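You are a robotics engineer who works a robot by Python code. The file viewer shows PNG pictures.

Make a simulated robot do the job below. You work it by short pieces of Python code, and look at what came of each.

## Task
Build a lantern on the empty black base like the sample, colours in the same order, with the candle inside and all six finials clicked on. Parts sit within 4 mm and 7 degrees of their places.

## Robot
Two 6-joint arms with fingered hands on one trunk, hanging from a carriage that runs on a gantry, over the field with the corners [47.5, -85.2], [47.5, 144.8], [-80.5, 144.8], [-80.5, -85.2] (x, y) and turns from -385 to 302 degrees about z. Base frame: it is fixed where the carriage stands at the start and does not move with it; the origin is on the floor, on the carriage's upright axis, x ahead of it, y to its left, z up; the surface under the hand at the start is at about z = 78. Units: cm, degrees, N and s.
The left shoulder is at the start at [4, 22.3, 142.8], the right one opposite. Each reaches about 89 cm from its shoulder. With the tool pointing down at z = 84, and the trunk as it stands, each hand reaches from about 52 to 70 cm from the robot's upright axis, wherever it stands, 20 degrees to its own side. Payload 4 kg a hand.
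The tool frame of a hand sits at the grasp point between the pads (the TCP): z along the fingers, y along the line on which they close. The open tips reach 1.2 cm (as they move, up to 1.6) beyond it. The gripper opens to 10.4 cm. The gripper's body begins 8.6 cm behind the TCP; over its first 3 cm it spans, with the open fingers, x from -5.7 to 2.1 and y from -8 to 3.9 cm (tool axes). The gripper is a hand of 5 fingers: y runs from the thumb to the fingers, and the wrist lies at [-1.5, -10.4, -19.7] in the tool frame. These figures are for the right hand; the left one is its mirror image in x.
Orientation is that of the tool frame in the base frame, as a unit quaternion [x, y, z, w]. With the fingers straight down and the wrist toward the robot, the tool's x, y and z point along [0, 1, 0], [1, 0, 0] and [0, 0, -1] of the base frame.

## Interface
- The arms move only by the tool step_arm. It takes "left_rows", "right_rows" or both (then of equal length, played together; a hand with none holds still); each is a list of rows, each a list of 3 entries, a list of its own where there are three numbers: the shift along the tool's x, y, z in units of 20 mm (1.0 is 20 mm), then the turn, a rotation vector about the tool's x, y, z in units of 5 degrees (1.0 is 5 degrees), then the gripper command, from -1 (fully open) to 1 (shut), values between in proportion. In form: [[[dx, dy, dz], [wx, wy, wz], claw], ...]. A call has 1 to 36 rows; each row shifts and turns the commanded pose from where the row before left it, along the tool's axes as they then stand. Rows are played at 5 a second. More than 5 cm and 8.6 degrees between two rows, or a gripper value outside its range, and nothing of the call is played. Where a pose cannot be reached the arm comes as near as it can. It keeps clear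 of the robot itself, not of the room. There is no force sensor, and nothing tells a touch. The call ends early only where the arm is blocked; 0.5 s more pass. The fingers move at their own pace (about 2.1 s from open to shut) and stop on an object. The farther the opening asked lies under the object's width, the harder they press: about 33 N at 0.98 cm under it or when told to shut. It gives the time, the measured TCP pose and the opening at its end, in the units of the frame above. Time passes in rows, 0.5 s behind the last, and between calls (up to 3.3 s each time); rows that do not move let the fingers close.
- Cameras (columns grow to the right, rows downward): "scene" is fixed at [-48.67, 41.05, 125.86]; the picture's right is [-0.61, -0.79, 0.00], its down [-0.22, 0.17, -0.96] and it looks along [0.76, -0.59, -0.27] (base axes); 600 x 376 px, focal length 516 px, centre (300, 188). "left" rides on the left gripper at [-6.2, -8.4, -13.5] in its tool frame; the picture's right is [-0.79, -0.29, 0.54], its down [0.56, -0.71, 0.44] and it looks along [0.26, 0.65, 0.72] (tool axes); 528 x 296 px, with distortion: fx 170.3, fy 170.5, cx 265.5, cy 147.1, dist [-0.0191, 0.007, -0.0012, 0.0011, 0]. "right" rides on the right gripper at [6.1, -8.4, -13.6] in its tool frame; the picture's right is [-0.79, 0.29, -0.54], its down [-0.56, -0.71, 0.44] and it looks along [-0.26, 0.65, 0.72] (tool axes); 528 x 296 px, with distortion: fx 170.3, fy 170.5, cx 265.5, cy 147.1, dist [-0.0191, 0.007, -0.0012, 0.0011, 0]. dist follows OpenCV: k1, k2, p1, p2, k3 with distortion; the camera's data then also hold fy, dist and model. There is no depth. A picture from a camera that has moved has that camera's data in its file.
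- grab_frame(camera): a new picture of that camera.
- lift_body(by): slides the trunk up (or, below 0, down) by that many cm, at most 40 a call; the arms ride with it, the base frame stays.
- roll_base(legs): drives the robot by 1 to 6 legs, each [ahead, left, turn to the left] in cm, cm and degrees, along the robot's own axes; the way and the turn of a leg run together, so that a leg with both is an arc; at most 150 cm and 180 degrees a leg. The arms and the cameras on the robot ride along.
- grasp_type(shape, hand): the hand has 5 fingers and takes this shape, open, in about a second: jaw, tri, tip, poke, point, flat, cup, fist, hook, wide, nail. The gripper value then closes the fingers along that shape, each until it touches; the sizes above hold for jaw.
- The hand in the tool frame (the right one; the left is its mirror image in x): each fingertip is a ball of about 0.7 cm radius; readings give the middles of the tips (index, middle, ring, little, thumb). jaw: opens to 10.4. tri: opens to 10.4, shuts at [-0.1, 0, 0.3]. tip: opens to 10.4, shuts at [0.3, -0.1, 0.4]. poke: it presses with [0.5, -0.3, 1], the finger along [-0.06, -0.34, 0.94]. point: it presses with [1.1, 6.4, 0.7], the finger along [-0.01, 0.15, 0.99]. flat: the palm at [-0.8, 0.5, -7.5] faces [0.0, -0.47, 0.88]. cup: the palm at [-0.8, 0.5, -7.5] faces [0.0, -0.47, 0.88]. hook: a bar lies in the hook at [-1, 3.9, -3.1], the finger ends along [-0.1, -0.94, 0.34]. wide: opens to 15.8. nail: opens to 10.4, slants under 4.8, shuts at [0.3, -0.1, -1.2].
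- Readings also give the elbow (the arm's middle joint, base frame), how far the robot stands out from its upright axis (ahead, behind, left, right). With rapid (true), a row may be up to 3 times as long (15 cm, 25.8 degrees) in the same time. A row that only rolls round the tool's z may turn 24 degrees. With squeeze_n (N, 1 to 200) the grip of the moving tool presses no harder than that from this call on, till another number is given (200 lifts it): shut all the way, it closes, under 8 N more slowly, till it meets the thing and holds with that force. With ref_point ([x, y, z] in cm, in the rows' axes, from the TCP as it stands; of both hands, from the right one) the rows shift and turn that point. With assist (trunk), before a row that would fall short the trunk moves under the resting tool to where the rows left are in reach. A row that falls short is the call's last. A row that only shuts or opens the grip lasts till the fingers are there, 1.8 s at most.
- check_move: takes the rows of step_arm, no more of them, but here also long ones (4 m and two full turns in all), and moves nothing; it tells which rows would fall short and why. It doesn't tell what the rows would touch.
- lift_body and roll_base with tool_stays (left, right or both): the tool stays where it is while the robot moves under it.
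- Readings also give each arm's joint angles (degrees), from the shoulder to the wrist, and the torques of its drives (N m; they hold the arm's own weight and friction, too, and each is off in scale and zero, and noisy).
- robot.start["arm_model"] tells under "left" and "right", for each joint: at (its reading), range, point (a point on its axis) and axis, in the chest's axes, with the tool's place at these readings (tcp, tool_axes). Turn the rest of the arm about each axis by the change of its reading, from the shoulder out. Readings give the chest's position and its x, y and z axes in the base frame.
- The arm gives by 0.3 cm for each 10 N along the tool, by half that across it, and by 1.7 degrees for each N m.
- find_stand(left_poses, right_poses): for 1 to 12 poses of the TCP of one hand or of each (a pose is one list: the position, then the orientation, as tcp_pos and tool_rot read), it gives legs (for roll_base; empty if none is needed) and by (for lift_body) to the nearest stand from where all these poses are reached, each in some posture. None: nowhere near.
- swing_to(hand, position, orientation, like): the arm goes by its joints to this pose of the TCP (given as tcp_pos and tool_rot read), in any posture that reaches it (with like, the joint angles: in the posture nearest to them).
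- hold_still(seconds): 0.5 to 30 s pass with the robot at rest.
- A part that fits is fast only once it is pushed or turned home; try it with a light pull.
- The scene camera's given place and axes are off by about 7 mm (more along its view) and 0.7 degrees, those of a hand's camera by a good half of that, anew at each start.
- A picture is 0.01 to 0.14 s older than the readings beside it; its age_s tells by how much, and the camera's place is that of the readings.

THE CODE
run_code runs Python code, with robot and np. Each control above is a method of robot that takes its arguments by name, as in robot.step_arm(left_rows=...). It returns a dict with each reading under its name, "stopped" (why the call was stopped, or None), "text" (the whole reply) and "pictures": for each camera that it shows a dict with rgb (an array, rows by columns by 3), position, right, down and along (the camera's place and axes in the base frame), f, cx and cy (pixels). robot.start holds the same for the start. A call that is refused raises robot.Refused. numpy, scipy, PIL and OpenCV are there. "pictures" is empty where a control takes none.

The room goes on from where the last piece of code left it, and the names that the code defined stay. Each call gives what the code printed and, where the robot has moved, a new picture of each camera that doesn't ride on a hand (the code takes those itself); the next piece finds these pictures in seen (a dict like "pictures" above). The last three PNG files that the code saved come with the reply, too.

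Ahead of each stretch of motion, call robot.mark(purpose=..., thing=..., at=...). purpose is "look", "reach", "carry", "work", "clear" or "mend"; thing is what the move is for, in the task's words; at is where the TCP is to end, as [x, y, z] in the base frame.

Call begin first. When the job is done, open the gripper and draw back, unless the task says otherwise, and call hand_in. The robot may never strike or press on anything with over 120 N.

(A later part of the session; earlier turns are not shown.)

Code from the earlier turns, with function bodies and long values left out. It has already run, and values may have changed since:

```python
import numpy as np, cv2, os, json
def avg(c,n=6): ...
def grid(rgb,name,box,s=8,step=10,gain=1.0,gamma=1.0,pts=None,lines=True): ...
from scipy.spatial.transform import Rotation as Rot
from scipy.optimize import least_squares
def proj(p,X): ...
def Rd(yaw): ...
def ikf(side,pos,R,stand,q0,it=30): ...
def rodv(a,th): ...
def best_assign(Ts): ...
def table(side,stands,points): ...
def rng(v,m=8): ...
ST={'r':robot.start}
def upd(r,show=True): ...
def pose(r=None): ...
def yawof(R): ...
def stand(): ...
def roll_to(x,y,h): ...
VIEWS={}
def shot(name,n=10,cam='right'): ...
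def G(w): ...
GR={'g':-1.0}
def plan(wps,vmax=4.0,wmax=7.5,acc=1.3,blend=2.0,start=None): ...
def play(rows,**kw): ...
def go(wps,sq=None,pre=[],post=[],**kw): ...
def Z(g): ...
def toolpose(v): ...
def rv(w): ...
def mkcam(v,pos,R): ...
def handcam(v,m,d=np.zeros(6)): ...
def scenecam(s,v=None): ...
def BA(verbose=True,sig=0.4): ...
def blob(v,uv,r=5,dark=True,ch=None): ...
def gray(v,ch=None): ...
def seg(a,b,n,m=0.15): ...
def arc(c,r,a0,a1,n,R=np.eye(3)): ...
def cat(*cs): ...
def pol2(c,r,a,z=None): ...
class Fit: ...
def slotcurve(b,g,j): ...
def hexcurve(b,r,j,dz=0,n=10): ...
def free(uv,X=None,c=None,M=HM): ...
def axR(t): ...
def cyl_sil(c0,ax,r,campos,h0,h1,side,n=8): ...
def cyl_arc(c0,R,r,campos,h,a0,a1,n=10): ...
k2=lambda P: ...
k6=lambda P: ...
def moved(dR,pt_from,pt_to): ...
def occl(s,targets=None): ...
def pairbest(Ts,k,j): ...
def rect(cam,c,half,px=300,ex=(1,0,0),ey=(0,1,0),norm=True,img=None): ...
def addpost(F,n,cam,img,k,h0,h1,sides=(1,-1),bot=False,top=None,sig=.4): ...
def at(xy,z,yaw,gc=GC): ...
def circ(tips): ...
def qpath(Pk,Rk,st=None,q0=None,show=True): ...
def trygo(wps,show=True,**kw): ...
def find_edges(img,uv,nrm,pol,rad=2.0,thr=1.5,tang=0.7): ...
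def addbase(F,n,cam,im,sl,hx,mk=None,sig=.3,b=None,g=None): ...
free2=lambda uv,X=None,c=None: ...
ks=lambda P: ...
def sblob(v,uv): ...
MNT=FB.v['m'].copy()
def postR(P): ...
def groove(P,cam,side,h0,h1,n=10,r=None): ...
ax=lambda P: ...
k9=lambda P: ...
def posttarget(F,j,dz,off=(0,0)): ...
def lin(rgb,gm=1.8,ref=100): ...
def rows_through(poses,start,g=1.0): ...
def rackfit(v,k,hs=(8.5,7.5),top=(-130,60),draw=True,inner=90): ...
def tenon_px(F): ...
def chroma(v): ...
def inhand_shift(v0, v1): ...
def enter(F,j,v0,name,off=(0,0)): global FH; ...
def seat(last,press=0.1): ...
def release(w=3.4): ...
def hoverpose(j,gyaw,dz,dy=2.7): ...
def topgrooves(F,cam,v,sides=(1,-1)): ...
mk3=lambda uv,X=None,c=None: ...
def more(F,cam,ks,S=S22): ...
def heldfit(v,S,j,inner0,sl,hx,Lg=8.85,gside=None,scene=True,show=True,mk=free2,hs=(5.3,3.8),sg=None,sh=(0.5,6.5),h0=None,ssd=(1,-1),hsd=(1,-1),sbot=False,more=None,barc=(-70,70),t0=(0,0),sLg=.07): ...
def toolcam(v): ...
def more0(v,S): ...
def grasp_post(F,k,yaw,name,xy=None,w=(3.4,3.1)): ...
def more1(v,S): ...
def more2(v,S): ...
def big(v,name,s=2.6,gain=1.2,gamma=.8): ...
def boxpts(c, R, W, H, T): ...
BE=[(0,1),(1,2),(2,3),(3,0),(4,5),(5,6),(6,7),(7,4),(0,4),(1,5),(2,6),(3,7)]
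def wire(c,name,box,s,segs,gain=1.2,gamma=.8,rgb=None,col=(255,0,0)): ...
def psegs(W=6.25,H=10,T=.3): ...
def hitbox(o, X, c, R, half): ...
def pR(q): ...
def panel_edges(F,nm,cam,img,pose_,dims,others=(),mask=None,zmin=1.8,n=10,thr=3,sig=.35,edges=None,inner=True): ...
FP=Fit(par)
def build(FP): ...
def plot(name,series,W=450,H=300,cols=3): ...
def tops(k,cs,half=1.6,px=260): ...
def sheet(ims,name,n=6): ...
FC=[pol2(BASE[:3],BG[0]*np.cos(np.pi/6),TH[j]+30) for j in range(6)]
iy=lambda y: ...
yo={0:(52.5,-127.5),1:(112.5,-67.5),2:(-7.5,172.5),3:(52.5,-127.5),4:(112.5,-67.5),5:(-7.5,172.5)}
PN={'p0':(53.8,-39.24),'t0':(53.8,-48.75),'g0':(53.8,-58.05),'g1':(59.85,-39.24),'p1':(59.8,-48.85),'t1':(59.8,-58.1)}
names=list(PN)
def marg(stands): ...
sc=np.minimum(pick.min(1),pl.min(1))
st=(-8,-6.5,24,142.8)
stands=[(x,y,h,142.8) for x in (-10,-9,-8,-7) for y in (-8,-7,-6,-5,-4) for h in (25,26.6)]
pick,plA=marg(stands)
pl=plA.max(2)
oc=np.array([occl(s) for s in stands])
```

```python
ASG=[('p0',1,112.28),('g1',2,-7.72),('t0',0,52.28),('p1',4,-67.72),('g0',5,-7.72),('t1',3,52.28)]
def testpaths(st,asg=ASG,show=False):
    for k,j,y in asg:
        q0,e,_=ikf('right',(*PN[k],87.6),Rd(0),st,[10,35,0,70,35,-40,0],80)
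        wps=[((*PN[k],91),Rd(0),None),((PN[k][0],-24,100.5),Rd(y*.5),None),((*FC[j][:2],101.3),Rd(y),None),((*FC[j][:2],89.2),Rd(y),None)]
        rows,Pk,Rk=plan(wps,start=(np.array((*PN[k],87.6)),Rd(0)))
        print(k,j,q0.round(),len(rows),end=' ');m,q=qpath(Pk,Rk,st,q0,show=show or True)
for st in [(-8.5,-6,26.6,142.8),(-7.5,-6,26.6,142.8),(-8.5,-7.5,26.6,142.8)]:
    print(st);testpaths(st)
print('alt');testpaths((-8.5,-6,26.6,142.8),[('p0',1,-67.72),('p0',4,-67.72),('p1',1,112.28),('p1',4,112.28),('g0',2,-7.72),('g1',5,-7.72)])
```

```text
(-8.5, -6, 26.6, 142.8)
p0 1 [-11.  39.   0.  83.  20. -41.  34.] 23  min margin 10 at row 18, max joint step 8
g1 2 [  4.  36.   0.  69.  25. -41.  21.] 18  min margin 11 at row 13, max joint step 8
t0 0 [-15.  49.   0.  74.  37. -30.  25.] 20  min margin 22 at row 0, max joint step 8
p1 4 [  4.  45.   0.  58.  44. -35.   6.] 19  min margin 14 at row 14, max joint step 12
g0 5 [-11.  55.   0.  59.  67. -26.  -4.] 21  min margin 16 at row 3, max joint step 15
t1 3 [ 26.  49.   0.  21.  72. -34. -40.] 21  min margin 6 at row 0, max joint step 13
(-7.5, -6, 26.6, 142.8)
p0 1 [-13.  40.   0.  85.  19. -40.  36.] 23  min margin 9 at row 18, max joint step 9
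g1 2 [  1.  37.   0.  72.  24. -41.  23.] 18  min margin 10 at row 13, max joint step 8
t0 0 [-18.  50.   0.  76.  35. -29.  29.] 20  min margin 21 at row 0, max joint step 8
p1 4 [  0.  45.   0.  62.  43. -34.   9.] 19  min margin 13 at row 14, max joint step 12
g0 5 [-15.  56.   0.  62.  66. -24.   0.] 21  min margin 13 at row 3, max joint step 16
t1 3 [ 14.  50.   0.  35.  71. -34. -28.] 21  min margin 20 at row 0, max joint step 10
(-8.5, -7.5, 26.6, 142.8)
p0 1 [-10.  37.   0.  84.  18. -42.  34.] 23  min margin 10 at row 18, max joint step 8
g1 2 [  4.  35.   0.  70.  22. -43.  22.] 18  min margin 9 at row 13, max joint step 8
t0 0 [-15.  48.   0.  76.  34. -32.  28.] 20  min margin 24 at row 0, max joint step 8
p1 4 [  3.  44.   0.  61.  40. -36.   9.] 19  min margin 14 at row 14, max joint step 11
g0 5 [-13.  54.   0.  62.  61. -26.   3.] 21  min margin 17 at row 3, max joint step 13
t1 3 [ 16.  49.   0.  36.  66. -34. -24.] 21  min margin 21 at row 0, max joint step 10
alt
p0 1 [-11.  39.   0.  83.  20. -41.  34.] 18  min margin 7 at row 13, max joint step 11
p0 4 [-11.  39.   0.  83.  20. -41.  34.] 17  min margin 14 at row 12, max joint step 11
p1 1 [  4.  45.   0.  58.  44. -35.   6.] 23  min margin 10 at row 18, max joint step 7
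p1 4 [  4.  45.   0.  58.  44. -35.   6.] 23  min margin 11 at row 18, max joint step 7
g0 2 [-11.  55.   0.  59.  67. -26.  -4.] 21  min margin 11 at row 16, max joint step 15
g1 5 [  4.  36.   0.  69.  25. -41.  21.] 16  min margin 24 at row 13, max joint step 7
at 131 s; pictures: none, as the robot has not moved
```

```python
CH=[];CM={'p':pose()[0].copy(),'R':pose()[1].copy()}
def play(rows,**kw):
    assert len(rows)<=36,len(rows)
    p0,R0_=pose();r=robot.step_arm(right_rows=rows,**kw);GR['g']=rows[-1][2];upd(r)
    p,R=p0.copy(),R0_.copy()
    for d,w,g in rows:
        CM['p']=CM['p']+CM['R']@np.array(d)*2;CM['R']=CM['R']@rv(np.array(w)*5)
        p=p+R@np.array(d)*2;R=R@rv(np.array(w)*5)
    p1,R1=pose();ang=lambda A,B:np.degrees(Rot.from_matrix(A@B.T).as_rotvec())
    CH.append(dict(rows=rows,p0=p0,R0=R0_,p1=p1,R1=R1,Cp=CM['p'].copy(),CR=CM['R'].copy(),r={k:v for k,v in r.items() if k!='pictures'}))
    print('    chain err',p1-CM['p'],ang(R1,CM['R']),' call err',p1-p,ang(R1,R))
    return r
p,R=pose()
robot.mark(purpose='clear',thing='post',at=[float(p[0]),float(p[1]),95.5])
release(3.2)
go([(p+[0,0,3.5],R,None),(p+[0,0,6.4],R,None)],vmax=2.5)
R44=shot('R44',12);S44=avg('scene',4)
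big(R44,'a.png');grid(S44['rgb'],'c.png',(150,190,250,285),s=9,gain=1.3,gamma=0.7,lines=False)
```

```text
t 132.6 pos [47.58 -4.5  89.02] yaw 107.36 ztilt [0.33 0.86] w 3.19 q [ -7.  -1.   0. 110.  36. -94. -75.] stand [9.11, -5.39, 26.6] 142.81  
    chain err [-0.1  -0.04 -0.08] [0. 0. 0.]  call err [-0.1  -0.04 -0.08] [0. 0. 0.]
t 134.1 pos [47.75 -4.29 95.55] yaw 107.38 ztilt [0.17 1.19] w 3.19 q [  -5.   -0.    0.  121.   38. -104.  -68.] stand [9.11, -5.39, 26.6] 142.81  
    chain err [-0.03  0.13 -0.03] [0.32 0.16 0.02]  call err [0.07 0.17 0.05] [0.32 0.16 0.02]
   rows 5 err [0.07 0.17 0.05] [0.32 0.16 0.02]
at 134 s; pictures: scene, a.png, c.png
```

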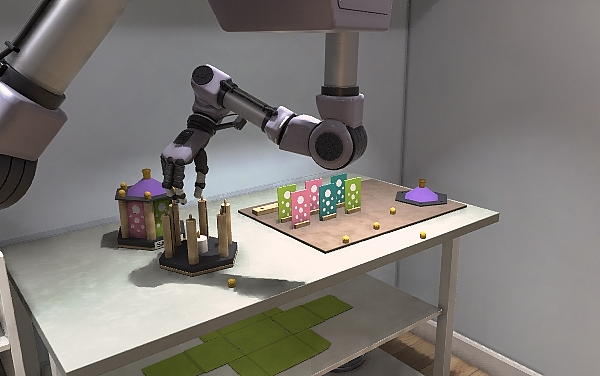

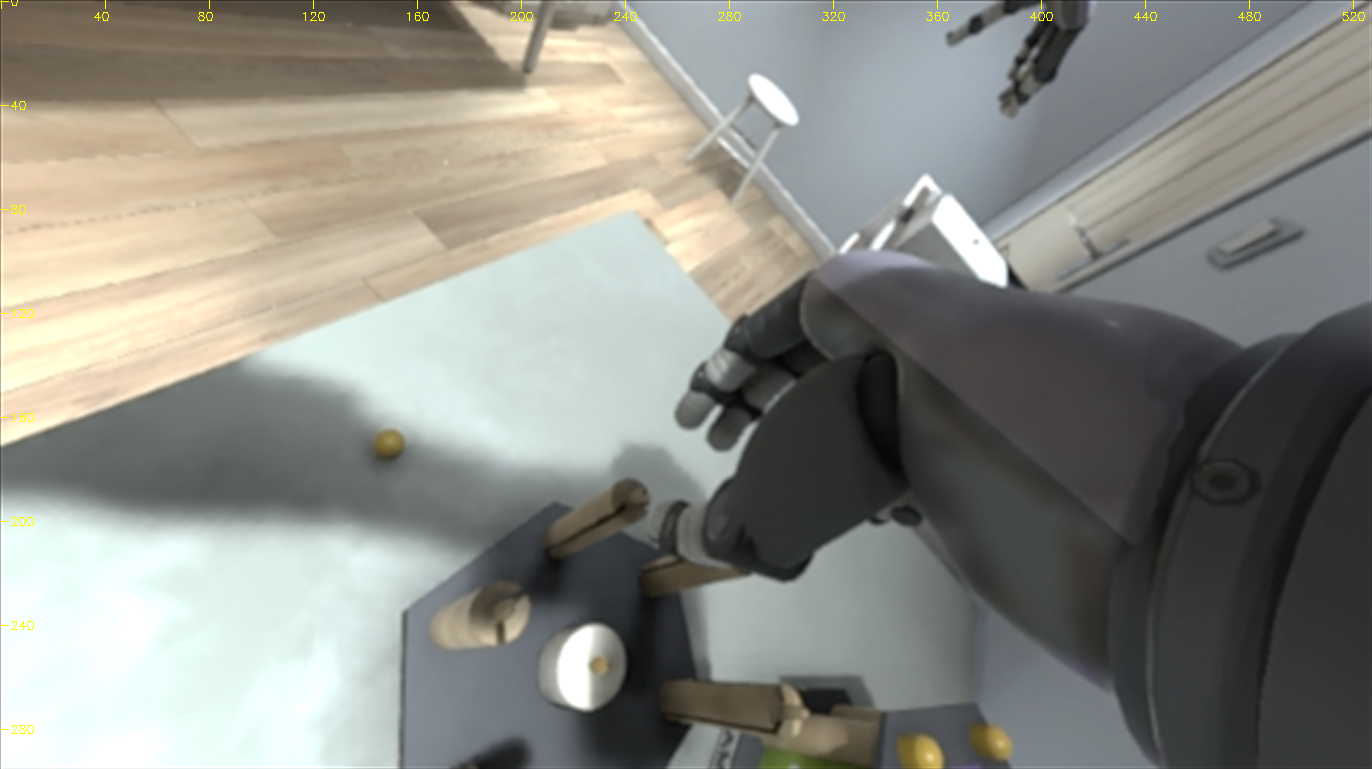

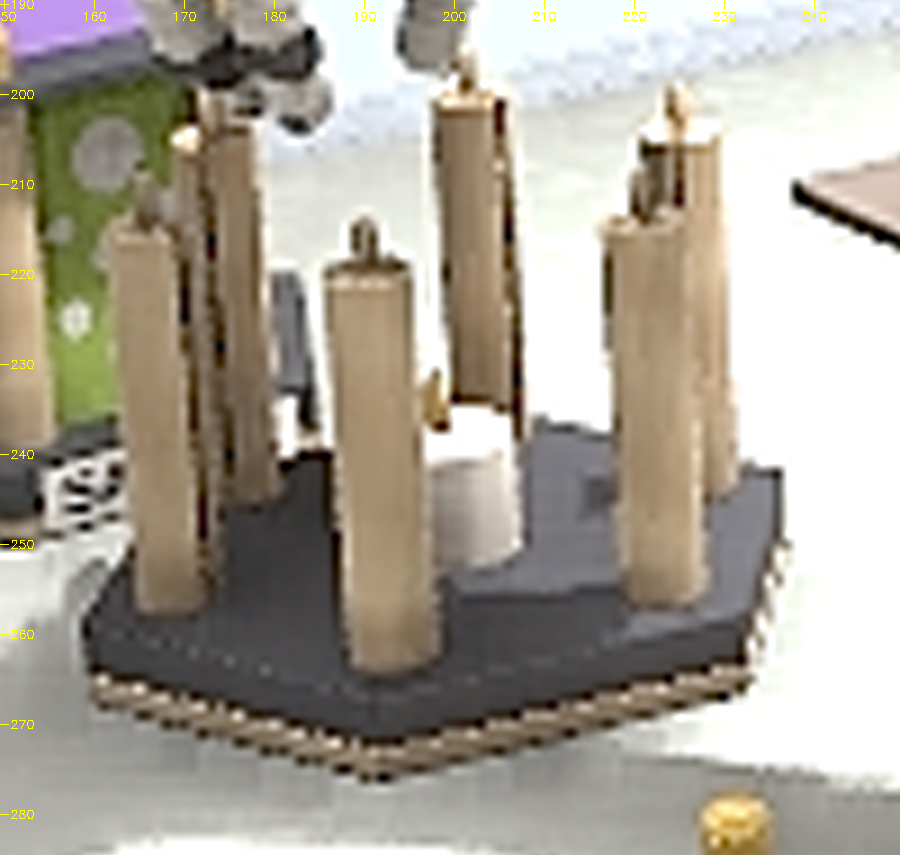

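```python
robot.mark(purpose='reach',thing='pink panel',at=[53.8,-39.2,87.6])
r=roll_to(-7.5,-6.3,26.6)
CM['p'],CM['R']=pose()[0].copy(),pose()[1].copy()
R45=shot('R45',12);S45=avg('scene',8)
print(stand(),ST['r']['chest position']);testpaths(stand())
big(R45,'a.png');grid(S45['rgb'],'c.png',(100,160,380,290),s=5,gain=1.1,gamma=0.8,lines=False)
```

```text
t 135.7 pos [30.94 -5.3  95.48] yaw 107.49 ztilt [0.17 1.19] w 3.19 q [  -5.   -0.    0.  120.   38. -104.  -68.] stand [-7.56, -6.63, 26.6] 142.89  
(-7.56, -6.63, 26.6, 142.89) [-7.72, -6.67, 142.89]
p0 1 [-13.  39.   0.  85.  18. -41.  36.] 23  min margin 10 at row 18, max joint step 8
g1 2 [  2.  36.   0.  72.  23. -42.  23.] 18  min margin 9 at row 13, max joint step 8
t0 0 [-17.  49.   0.  77.  34. -30.  29.] 20  min margin 22 at row 0, max joint step 8
p1 4 [  1.  45.   0.  62.  42. -34.  10.] 19  min margin 13 at row 14, max joint step 11
g0 5 [-15.  55.   0.  63.  63. -24.   3.] 21  min margin 14 at row 3, max joint step 15
t1 3 [ 13.  50.   0.  38.  68. -33. -24.] 21  min margin 23 at row 0, max joint step 9
at 136 s; pictures: scene, a.png, c.png
```

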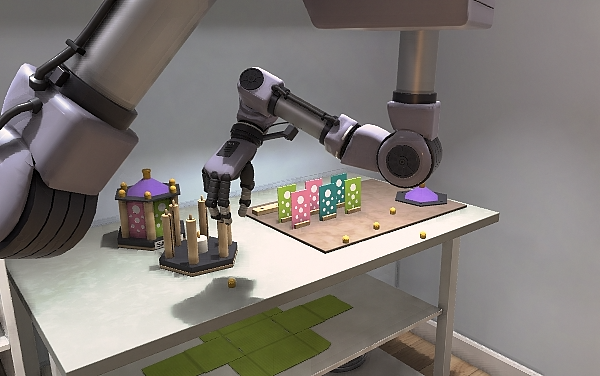

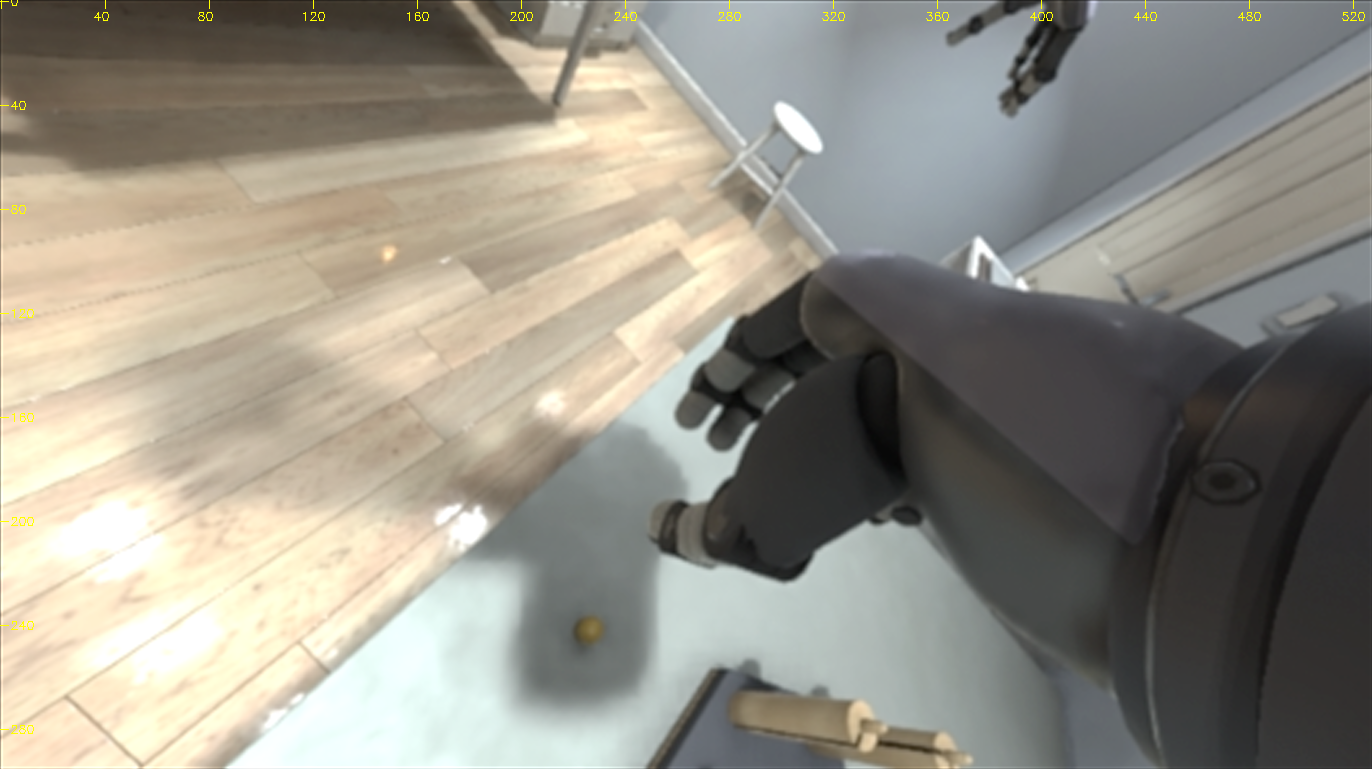

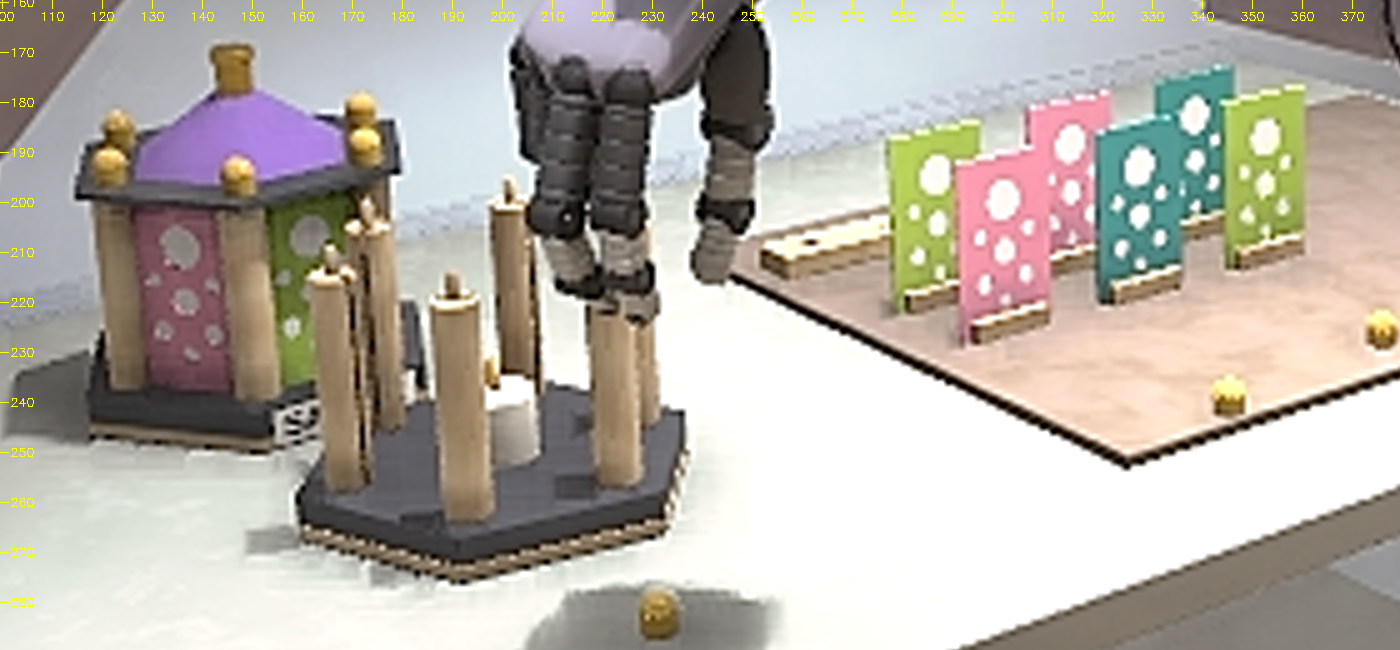

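```python
for k in VIEWS:
    if k!='R0' and VIEWS[k]['w']<1.05: print(k,VIEWS[k]['w'],VIEWS[k]['tips'][[0,1,4]].tolist())
v=VIEWS['R11'];tc=toolcam(v);sg=[]
for L,dx in ((9.05,0),):
    B=boxpts(np.array([dx,0,L]),np.array([[0,1,0],[1,0,0],[0,0,-1.]]),6.2,10,.2);sg+=[(B[i],B[j]) for i,j in BE]
    for s_ in (-3.5,3.5):
        X=arc((s_+dx,0,L+.3),1.06,0,360,13)[0];sg+=[(X[i],X[i+1]) for i in range(12)]
wire(tc,'a.png',(170,130,330,250),8,sg)
```

```text
R10 0.99 [[0.55, 0.49, 0.27], [-0.99, 1.44, 0.37], [-0.12, -1.23, 0.15]]
R11 1.02 [[0.65, 0.52, 0.19], [-0.99, 1.44, 0.37], [-0.12, -1.23, 0.15]]
R12 1.01 [[0.65, 0.52, 0.19], [-0.99, 1.44, 0.37], [-0.12, -1.23, 0.15]]
R13 0.95 [[0.68, 0.42, 0.29], [-0.94, 1.39, 0.46], [-0.04, -1.24, 0.22]]
at 136 s; pictures: a.png
```

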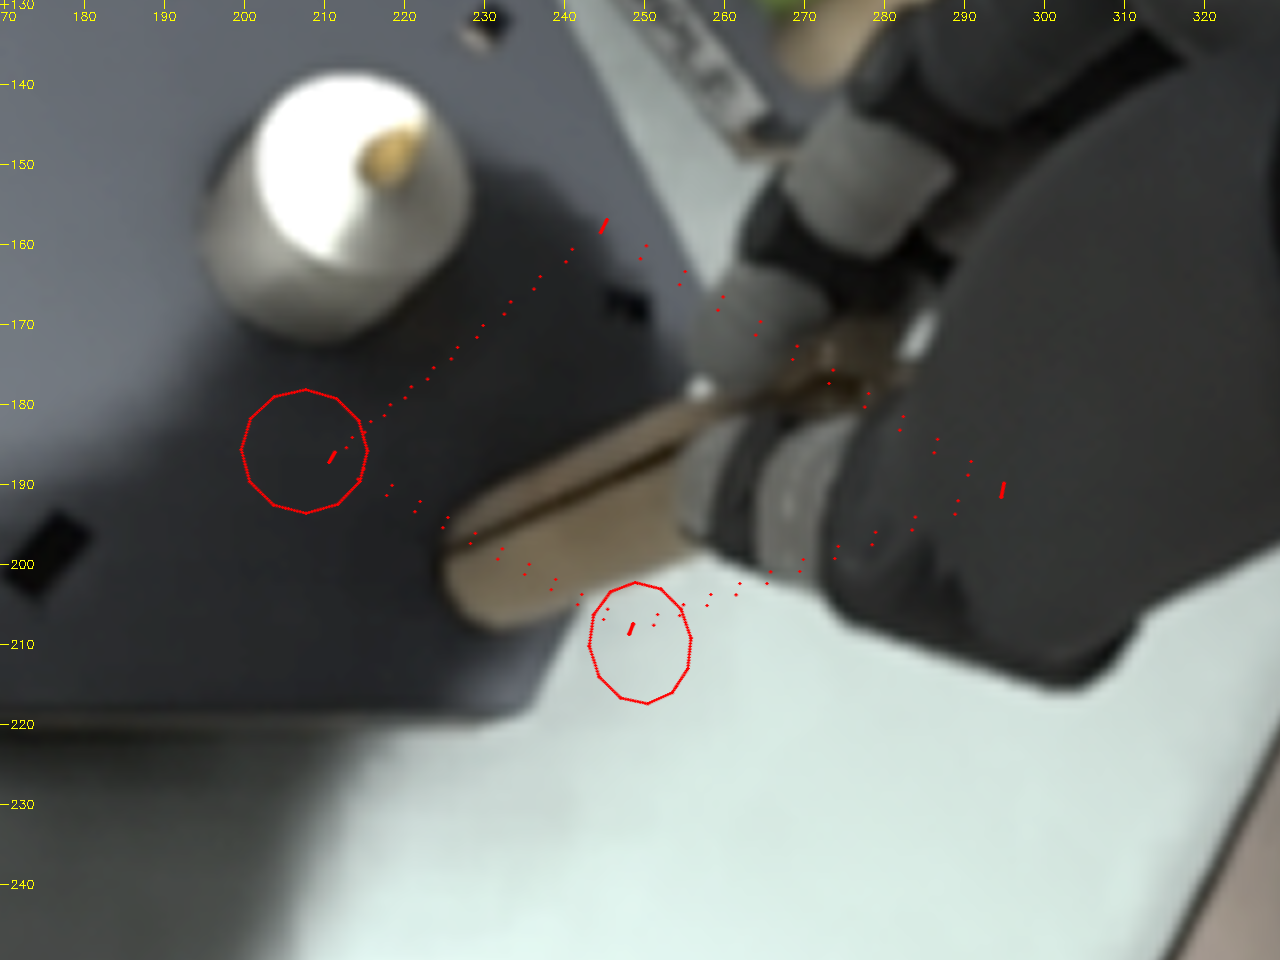

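```python
robot.mark(purpose='reach',thing='pink panel',at=[53.85,-39.24,87.75])
trygo([((50.5,-34.5,93.5),Rd(14),G(2.4)),((53.85,-39.24,91.0),Rd(0),G(2.4))],blend=3)
R46=shot('R46',12);S46=avg('scene',8)
big(R46,'a.png');grid(S46['rgb'],'c.png',(100,160,380,290),s=5,gain=1.1,gamma=0.8,lines=False)
print(R46['tips'])
```

```text
min margin 11 at row 0, max joint step 9
t 139.8 pos [ 53.83 -39.08  91.16] yaw -0.16 ztilt [-0.32  0.16] w 2.56 q [-16.  44.   0.  92.  20. -45.  41.] stand [-7.61, -6.63, 26.6] 142.89  
    chain err [-0.02  0.16  0.16] [ 0.16  0.32 -0.16]  call err [-0.02  0.16  0.16] [ 0.16  0.32 -0.16]
   rows 19 err [-0.02  0.16  0.16] [ 0.16  0.32 -0.16]
[[ 0.73  1.92  0.44]
 [-1.04  2.03  0.41]
 [-2.66 -0.75 -5.65]
 [-4.19 -1.02 -6.25]
 [-0.05 -1.96  0.26]]
at 140 s; pictures: scene, a.png, c.png
```

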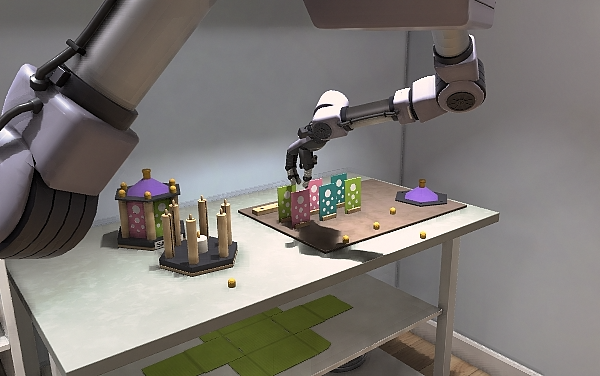

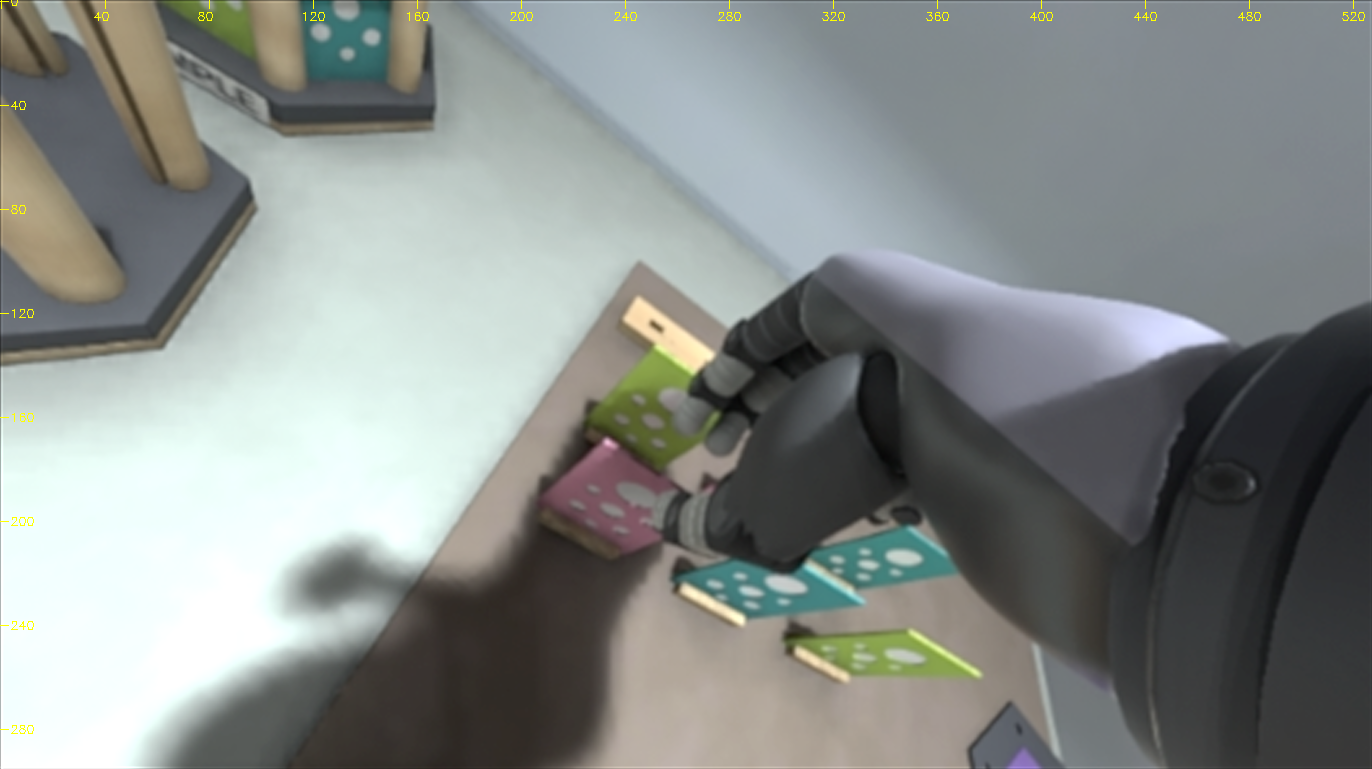

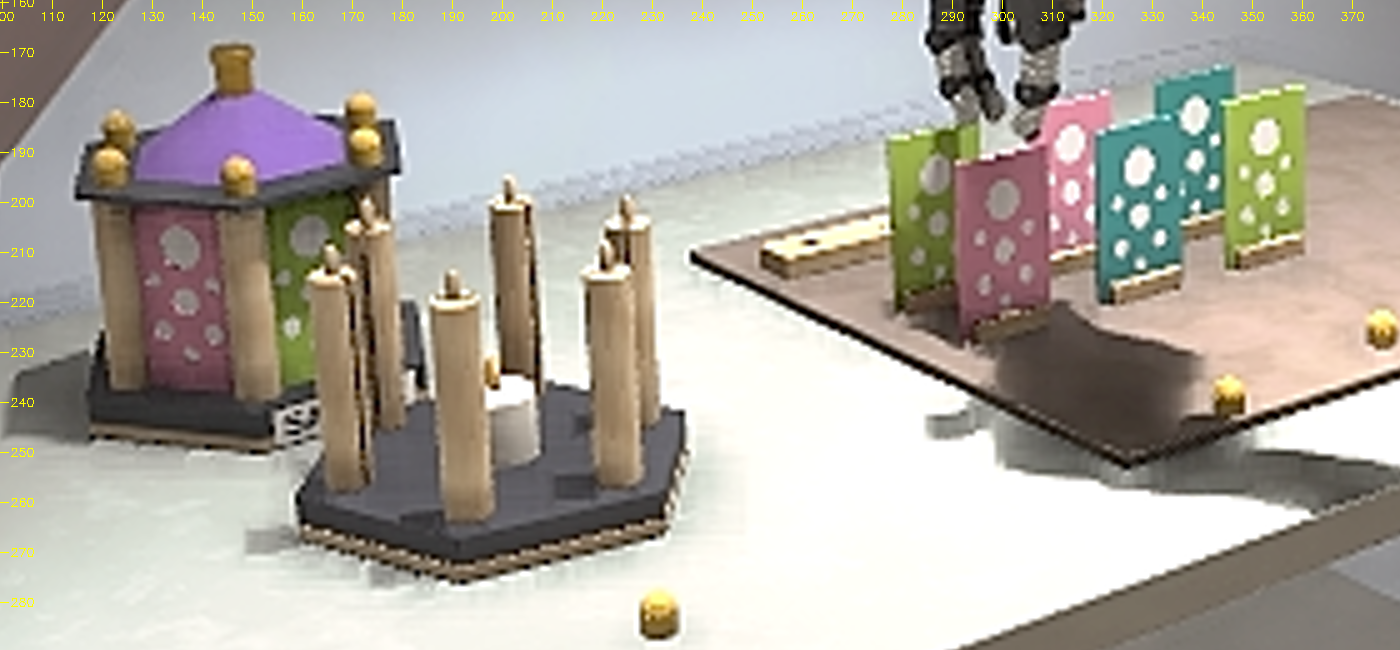

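```python
ims=[]
for k,n,sgn in [('R46','p0',-1),('R46','t0',-1),('R46','g0',-1),('R32','t1',1),('R8','p0',1),('R38','p1',1)]:
    q=FP.v[n] if n!='t0' else np.array([53.65,-48.7,1.3,0]);R=pR(q);c=handcam(VIEWS[k],MNT)
    o=rect(c,np.array([*q[:2],78.7])+R@[sgn*.1,0,5],np.array([3.6,5.6]),288,ex=R@[0,sgn,0],ey=R[:,2]);cv2.putText(o,k+n,(3,12),0,.45,(255,255,0),1)
    for i in range(-3,4): cv2.line(o,(144+40*i,440),(144+40*i,448),(255,255,0),1)
    for i in range(-5,6): cv2.line(o,(280,224+40*i),(288,224+40*i),(255,255,0),1)
    ims.append(o)
sheet(ims,'a.png',3)
wire(handcam(R46,MNT),'b.png',(195,120,390,270),7,[(B[i],B[j]) for n in PN for q in [FP.v[n] if n!='t0' else np.array([53.65,-48.7,1.3,0])] for B in [boxpts(np.array([*q[:2],78.7]),pR(q),6.2,10,.2)] for i,j in BE])
```

```text
at 140 s; pictures: a.png, b.png
```

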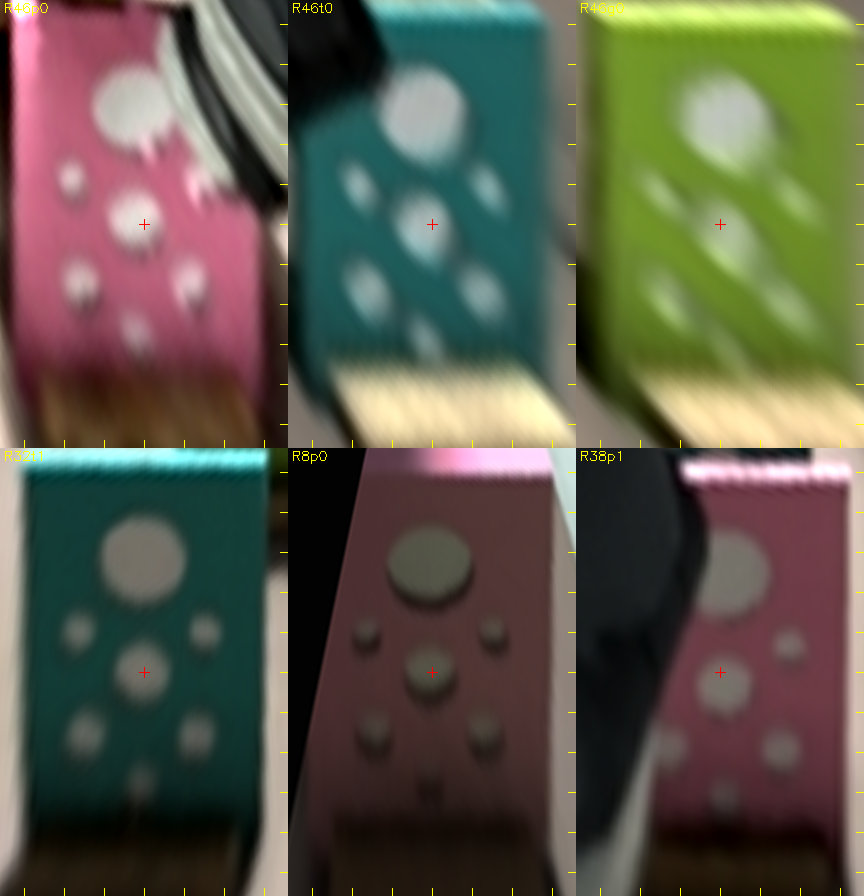

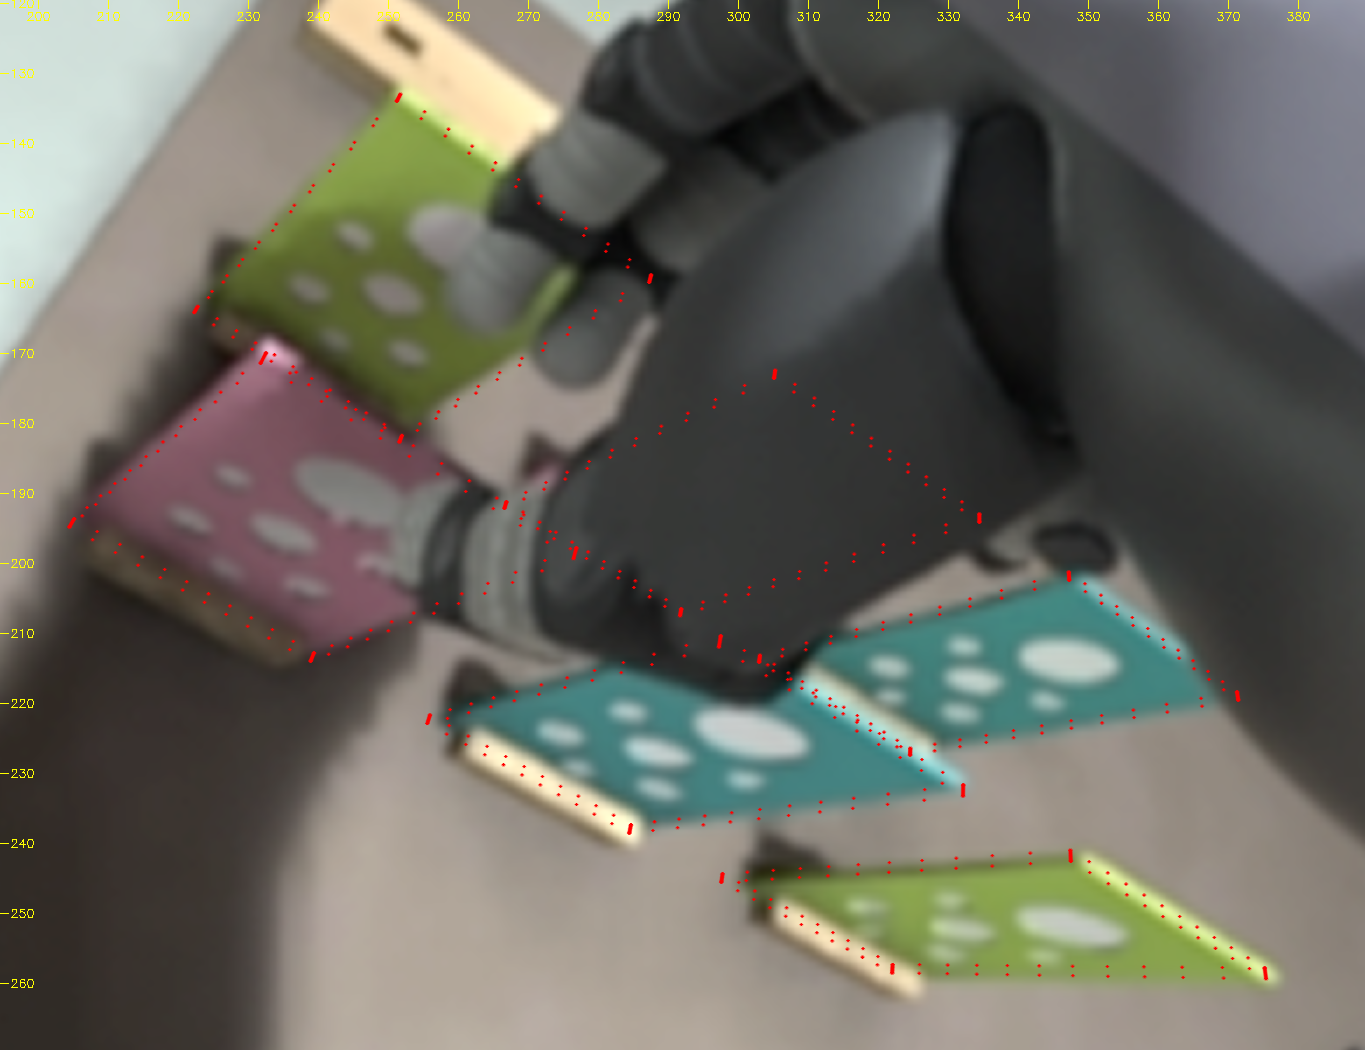

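```python
from scipy.ndimage import gaussian_filter
from scipy.special import erf
PW,PH,PT=6.2,10.0,0.2
DOTS=np.array([[0,7.8,1.05],[0,5.0,.65],[-1.58,6.0,.36],[1.58,6.0,.36],[-1.38,3.45,.45],[1.38,3.45,.45],[0,2.25,.36]])
def dotcent(c,p,R,mask=None,dots=None,sig=.85,others=(),lift=.02,minamp=.03,img=None):
    """measured picture centres of the dots of a panel (bottom centre p, axes R); returns list of (i,uv,sd)"""
    dots=DOTS if dots is None else dots
    s=np.sign(R[:,0]@(c['position']-p));a=(c['rgb'] if img is None else img).astype(float)**1.8
    I=a.min(2)/(a.max(2)+30)
    X=lambda y,z:p+R@np.array([s*(PT/2+lift),y,z])
    cs=np.array([proj(c,X(y,z)) for y,z,r in dots]);Js=[np.c_[proj(c,X(y+.05,z))-u,proj(c,X(y,z+.05))-u]/.05 for (y,z,r),u in zip(dots,cs)]
    quad=proj(c,np.array([X(-PW/2,0),X(PW/2,0),X(PW/2,PH),X(-PW/2,PH)])).astype(np.float32)
    th=np.linspace(0,2*np.pi,12,endpoint=False);out=[]
    disc=np.concatenate([[[0,0]]]+[rr*np.c_[np.cos(t),np.sin(t)] for rr,n in ((.3,6),(.6,12),(.88,18)) for t in [np.linspace(0,2*np.pi,n,endpoint=False)]])
    def tmpl(U,k,sh=(0,0),gr=1,sg=sig):
        n=int(np.clip(np.linalg.norm(Js[k],2)*dots[k,2]*2.2,5,22));g=(np.arange(n)+.5)/n*2-1;gx,gy=np.meshgrid(g,g);ok=gx**2+gy**2<1
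        Q=cs[k]+sh+(np.c_[gx[ok],gy[ok]]*dots[k,2]*gr)@Js[k].T;A=abs(np.linalg.det(Js[k]))*np.pi*(dots[k,2]*gr)**2
        return np.exp(-((U[:,None]-Q[None])**2).sum(2)/(2*sg*sg)).mean(1)*A/(2*np.pi*sg*sg)
    for k,(y,z,r) in enumerate(dots):
        e=np.linalg.norm(Js[k],2)*r+4;u0,v0=cs[k]
        uu,vv=np.meshgrid(np.arange(int(u0-e),int(u0+e)+2),np.arange(int(v0-e),int(v0+e)+2));U=np.c_[uu.ravel(),vv.ravel()].astype(float)
        U=U[(U[:,0]>=0)&(U[:,1]>=0)&(U[:,0]<I.shape[1])&(U[:,1]<I.shape[0])]
        if len(U)<10: continue
        U=U[tmpl(U,k,sg=1.5)>.035*tmpl(cs[k][None],k,sg=1.5)];n0=len(U)
        ok=np.array([cv2.pointPolygonTest(quad,(float(a_),float(b_)),True)>1.3 for a_,b_ in U])
        if mask is not None: ok&=mask(U)
        if not len(U) or ok.sum()<.75*n0: continue
        if any(hitbox(c['position'],np.array([X(y+r*np.cos(t),z+r*np.sin(t)) for t in th]),*o_).any() for o_ in others): continue
        U=U[ok];val=I[U[:,1].astype(int),U[:,0].astype(int)]
        def res(x,ret=False):
            T=tmpl(U,k,x[:2],x[2]);O=sum(tmpl(U,m,x[:2]) for m in range(len(dots)) if m!=k)
            A=np.c_[T+O,np.ones(len(U)),U-cs[k]];w=np.array([0,0,30,30.]);co=np.linalg.solve(A.T@A+np.diag(w),A.T@val)
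            return co if ret else np.r_[(A@co-val)/max(co[0],.02),(x[2]-1)*.5]
        so=min((least_squares(res,[dx,dy,1.],bounds=([-3,-3,.6],[3,3,1.4]),max_nfev=15) for dx,dy in ((0,0),)),key=lambda s_:s_.cost);co=res(so.x,True)
        rms=np.sqrt(2*so.cost/len(U))
        if co[0]>minamp and rms<.1 and abs(so.x[:2]).max()<2.9: out.append((k,cs[k]+so.x[:2],rms,so.x[2]))
    return out
def dotX(p,R,k,s,dots=None,lift=.02):
    d=(DOTS if dots is None else dots)[k];return p+R@np.array([s*(PT/2+lift),d[0],d[1]])
def handmask(v,thr=None):
    return None
c=handcam(R46,MNT);hm46=np.zeros((296,528),np.uint8)
cv2.fillPoly(hm46,[np.array([(249,196),(254,187),(271,189),(281,180),(268,172),(257,165),(258,152),(266,143),(283,120),(320,90),(528,110),(528,296),(440,296),(345,205),(312,212),(303,222),(270,216),(250,208)])],1)
mk46=lambda uv,X=None,c=None:free(uv,M=hm46)
for n,q in [('p0',(53.65,-39.05,1.36,0)),('t0',(53.65,-48.5,1.3,0)),('g0',(53.68,-57.9,1.3,0)),('g1',(59.55,-39.1,2.3,0)),('t1',(59.55,-58,2,0))]:
    q=np.array(q);p=np.array([*q[:2],78.7]);R=pR(q)
    o=dotcent(c,p,R,mk46);print(n,[(k,(uv-proj(c,dotX(p,R,k,-1))).round(2).tolist(),round(r,2),round(g,2)) for k,uv,r,g in o])
```

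```text
p0 [(0, [0.38, -0.51], np.float64(0.03), np.float64(1.01)), (1, [0.19, -0.32], np.float64(0.03), np.float64(1.01)), (3, [0.21, -0.49], np.float64(0.03), np.float64(0.91)), (4, [0.07, -0.14], np.float64(0.04), np.float64(1.0)), (5, [0.04, -0.29], np.float64(0.03), np.float64(1.04)), (6, [-0.25, -0.0], np.float64(0.05), np.float64(0.6))]
t0 [(0, [-0.04, -0.28], np.float64(0.04), np.float64(1.07)), (1, [0.02, -0.08], np.float64(0.05), np.float64(1.09)), (2, [-0.08, -0.02], np.float64(0.04), np.float64(0.99)), (3, [-0.27, -0.21], np.float64(0.03), np.float64(1.04)), (4, [-0.03, 0.14], np.float64(0.05), np.float64(1.02)), (5, [-0.22, -0.05], np.float64(0.04), np.float64(1.06)), (6, [-0.58, -0.15], np.float64(0.09), np.float64(0.6))]
g0 [(0, [-0.0, 0.51], np.float64(0.05), np.float64(1.04)), (1, [-0.3, 0.51], np.float64(0.05), np.float64(1.03)), (2, [-0.24, 0.69], np.float64(0.03), np.float64(0.9)), (3, [-0.25, 0.49], np.float64(0.04), np.float64(0.87)), (4, [-0.39, 0.69], np.float64(0.04), np.float64(0.98)), (5, [-0.24, 0.63], np.float64(0.03), np.float64(1.0)), (6, [-0.04, 0.43], np.float64(0.09), np.float64(0.6))]
g1 [(1, [0.01, -0.18], np.float64(0.02), np.float64(1.05)), (3, [-0.01, -0.15], np.float64(0.02), np.float64(1.1)), (4, [-0.04, -0.14], np.float64(0.02), np.float64(1.02)), (5, [-0.08, -0.2], np.float64(0.02), np.float64(1.04)), (6, [-0.07, -0.2], np.float64(0.04), np.float64(1.02))]
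t1 [(0, [-0.17, 0.12], np.float64(0.04), np.float64(1.09)), (1, [-0.18, 0.14], np.float64(0.05), np.float64(1.07)), (2, [-0.33, 0.26], np.float64(0.04), np.float64(1.05)), (3, [-0.28, 0.16], np.float64(0.04), np.float64(0.95)), (4, [-0.39, 0.22], np.float64(0.05), np.float64(1.02)), (5, [-0.41, 0.01], np.float64(0.04), np.float64(1.08)), (6, [-0.03, -0.18], np.float64(0.09), np.float64(0.6))]
at 140 s; pictures: none, as the robot has not moved
```

```python
def adddots(F,cam,pose_,mask=None,others=(),sig=.15,skip=(),blur=.85,name=''):
    c=cam(F.v);p,R=pose_(F.v);s=np.sign(R[:,0]@(c['position']-p))
    o=[x for x in dotcent(c,p,R,mask,others=others,sig=blur) if x[0] not in skip and .7<x[3]<1.3 and x[2]<.075]
    def f(P):
        if not o: return np.zeros(0)
        c=cam(P);p,R=pose_(P);return np.concatenate([(proj(c,dotX(p,R,k,s))-uv)/(sig*(1.5 if DOTS[k,2]<.4 else 1)) for k,uv,_,_ in o])
    F.extra(f);F.dots=getattr(F,'dots',{});F.dots[name]=(o,f,sig);return o
def holderfit(v,n,q0,mask,S=None,show=True):
    v['T0']=toolpose(v);cam=lambda P:handcam(v,MNT)
    F=Fit({'q':(q0,(.3,.4,1.5,.5)),'z':(78.7,.03)});ps=lambda P:(np.array([*P['q'][:2],P['z'][0]]),pR(P['q']))
    for it in range(2):
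        F.X=[];F.E=[];o=adddots(F,cam,ps,mask)
        panel_edges(F,'e',cam,lin(v['rgb'],1.5),ps,lambda P:(PW,PH,PT),mask=mask,edges=[(0,4),(1,5),(2,6),(3,7)],sig=.6,inner=False)
        F.run((2,1.2),show=show and it==1)
    p,R=ps(F.v);g=p+R[:,2]*8.7;c=cam(F.v);print('  dots',len(o),'grip point',g,'- tcp',g-c['tp']);F.g=g;F.c=c;return F
Fh=holderfit(R46,'p0',(53.65,-39.05,1.36,0),mk46)
for n,q in [('t0',(53.65,-48.5,1.3,0)),('g0',(53.68,-57.9,1.3,0)),('g1',(59.55,-39.1,2.3,0)),('t1',(59.55,-58,2,0))]: print(n,holderfit(R46,n,q,mk46,show=False).v)
```

```text
q [ 53.647 -39.063   1.999  -0.002] +- [0.03 0.01 0.31 0.35]
  z [78.692] +- [0.03]
  e04 n3 -0.07/0.04; e26 n9 -0.72/0.11
  dots 5 grip point [ 53.95 -39.06  87.39] - tcp [ 0.12 -0.01 -3.77]
  dots 6 grip point [ 53.88 -48.48  87.4 ] - tcp [ 0.05 -9.43 -3.76]
t0 {'q': array([ 53.6 , -48.48,   1.81,  -0.35]), 'z': array([78.71])}
  dots 6 grip point [ 53.77 -57.83  87.4 ] - tcp [ -0.06 -18.78  -3.76]
g0 {'q': array([ 53.54, -57.83,   1.5 ,  -0.34]), 'z': array([78.71])}
  dots 5 grip point [ 59.91 -39.09  87.39] - tcp [ 6.08 -0.04 -3.77]
g1 {'q': array([ 59.59, -39.09,   2.1 ,   0.03]), 'z': array([78.7])}
  dots 6 grip point [ 59.78 -57.9   87.4 ] - tcp [  5.95 -18.86  -3.76]
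t1 {'q': array([ 59.49, -57.9 ,   1.87,  -0.29]), 'z': array([78.71])}
at 140 s; pictures: none, as the robot has not moved
```

```python
go([(np.array([53.94,-39.06,87.75]),Rd(0),G(1.5))],vmax=1.6,start=(Fh.c['tp'],Fh.c['tR']),post=[Z(1.0)],sq=10)
R47=shot('R47',12);S47=avg('scene',6);print(R47['tips'],ST['r']['right_joint torques'])
grid(R47['rgb'],'a.png',(190,130,330,240),s=9,gain=1.4,gamma=.7,lines=False);grid(S47['rgb'],'c.png',(260,160,340,240),s=10,gain=1.1,gamma=0.8,lines=False)
```

```text
t 142.3 pos [ 53.87 -39.21  87.76] yaw 0.00 ztilt [ 0.24 -0.24] w 0.19 q [-12.  39.   0.  85.  18. -41.  36.] stand [-7.61, -6.63, 26.6] 142.89  
    chain err [-0.11  0.05  0.17] [-0.07  0.03 -0.12]  call err [-0.07 -0.12  0.01] [-0.23 -0.29  0.04]
   rows 4 err [-0.07 -0.15  0.01] [-0.24 -0.24  0.  ]
[[ 0.65  0.46  0.23]
 [-1.02  0.42  0.26]
 [-2.62 -0.7  -5.66]
 [-4.21 -1.   -6.42]
 [-0.04 -0.74  0.19]] [4.42, 16.55, 0.56, 6.45, -0.9, 1.08, 0.04]
at 142 s; pictures: scene, a.png, c.png
```

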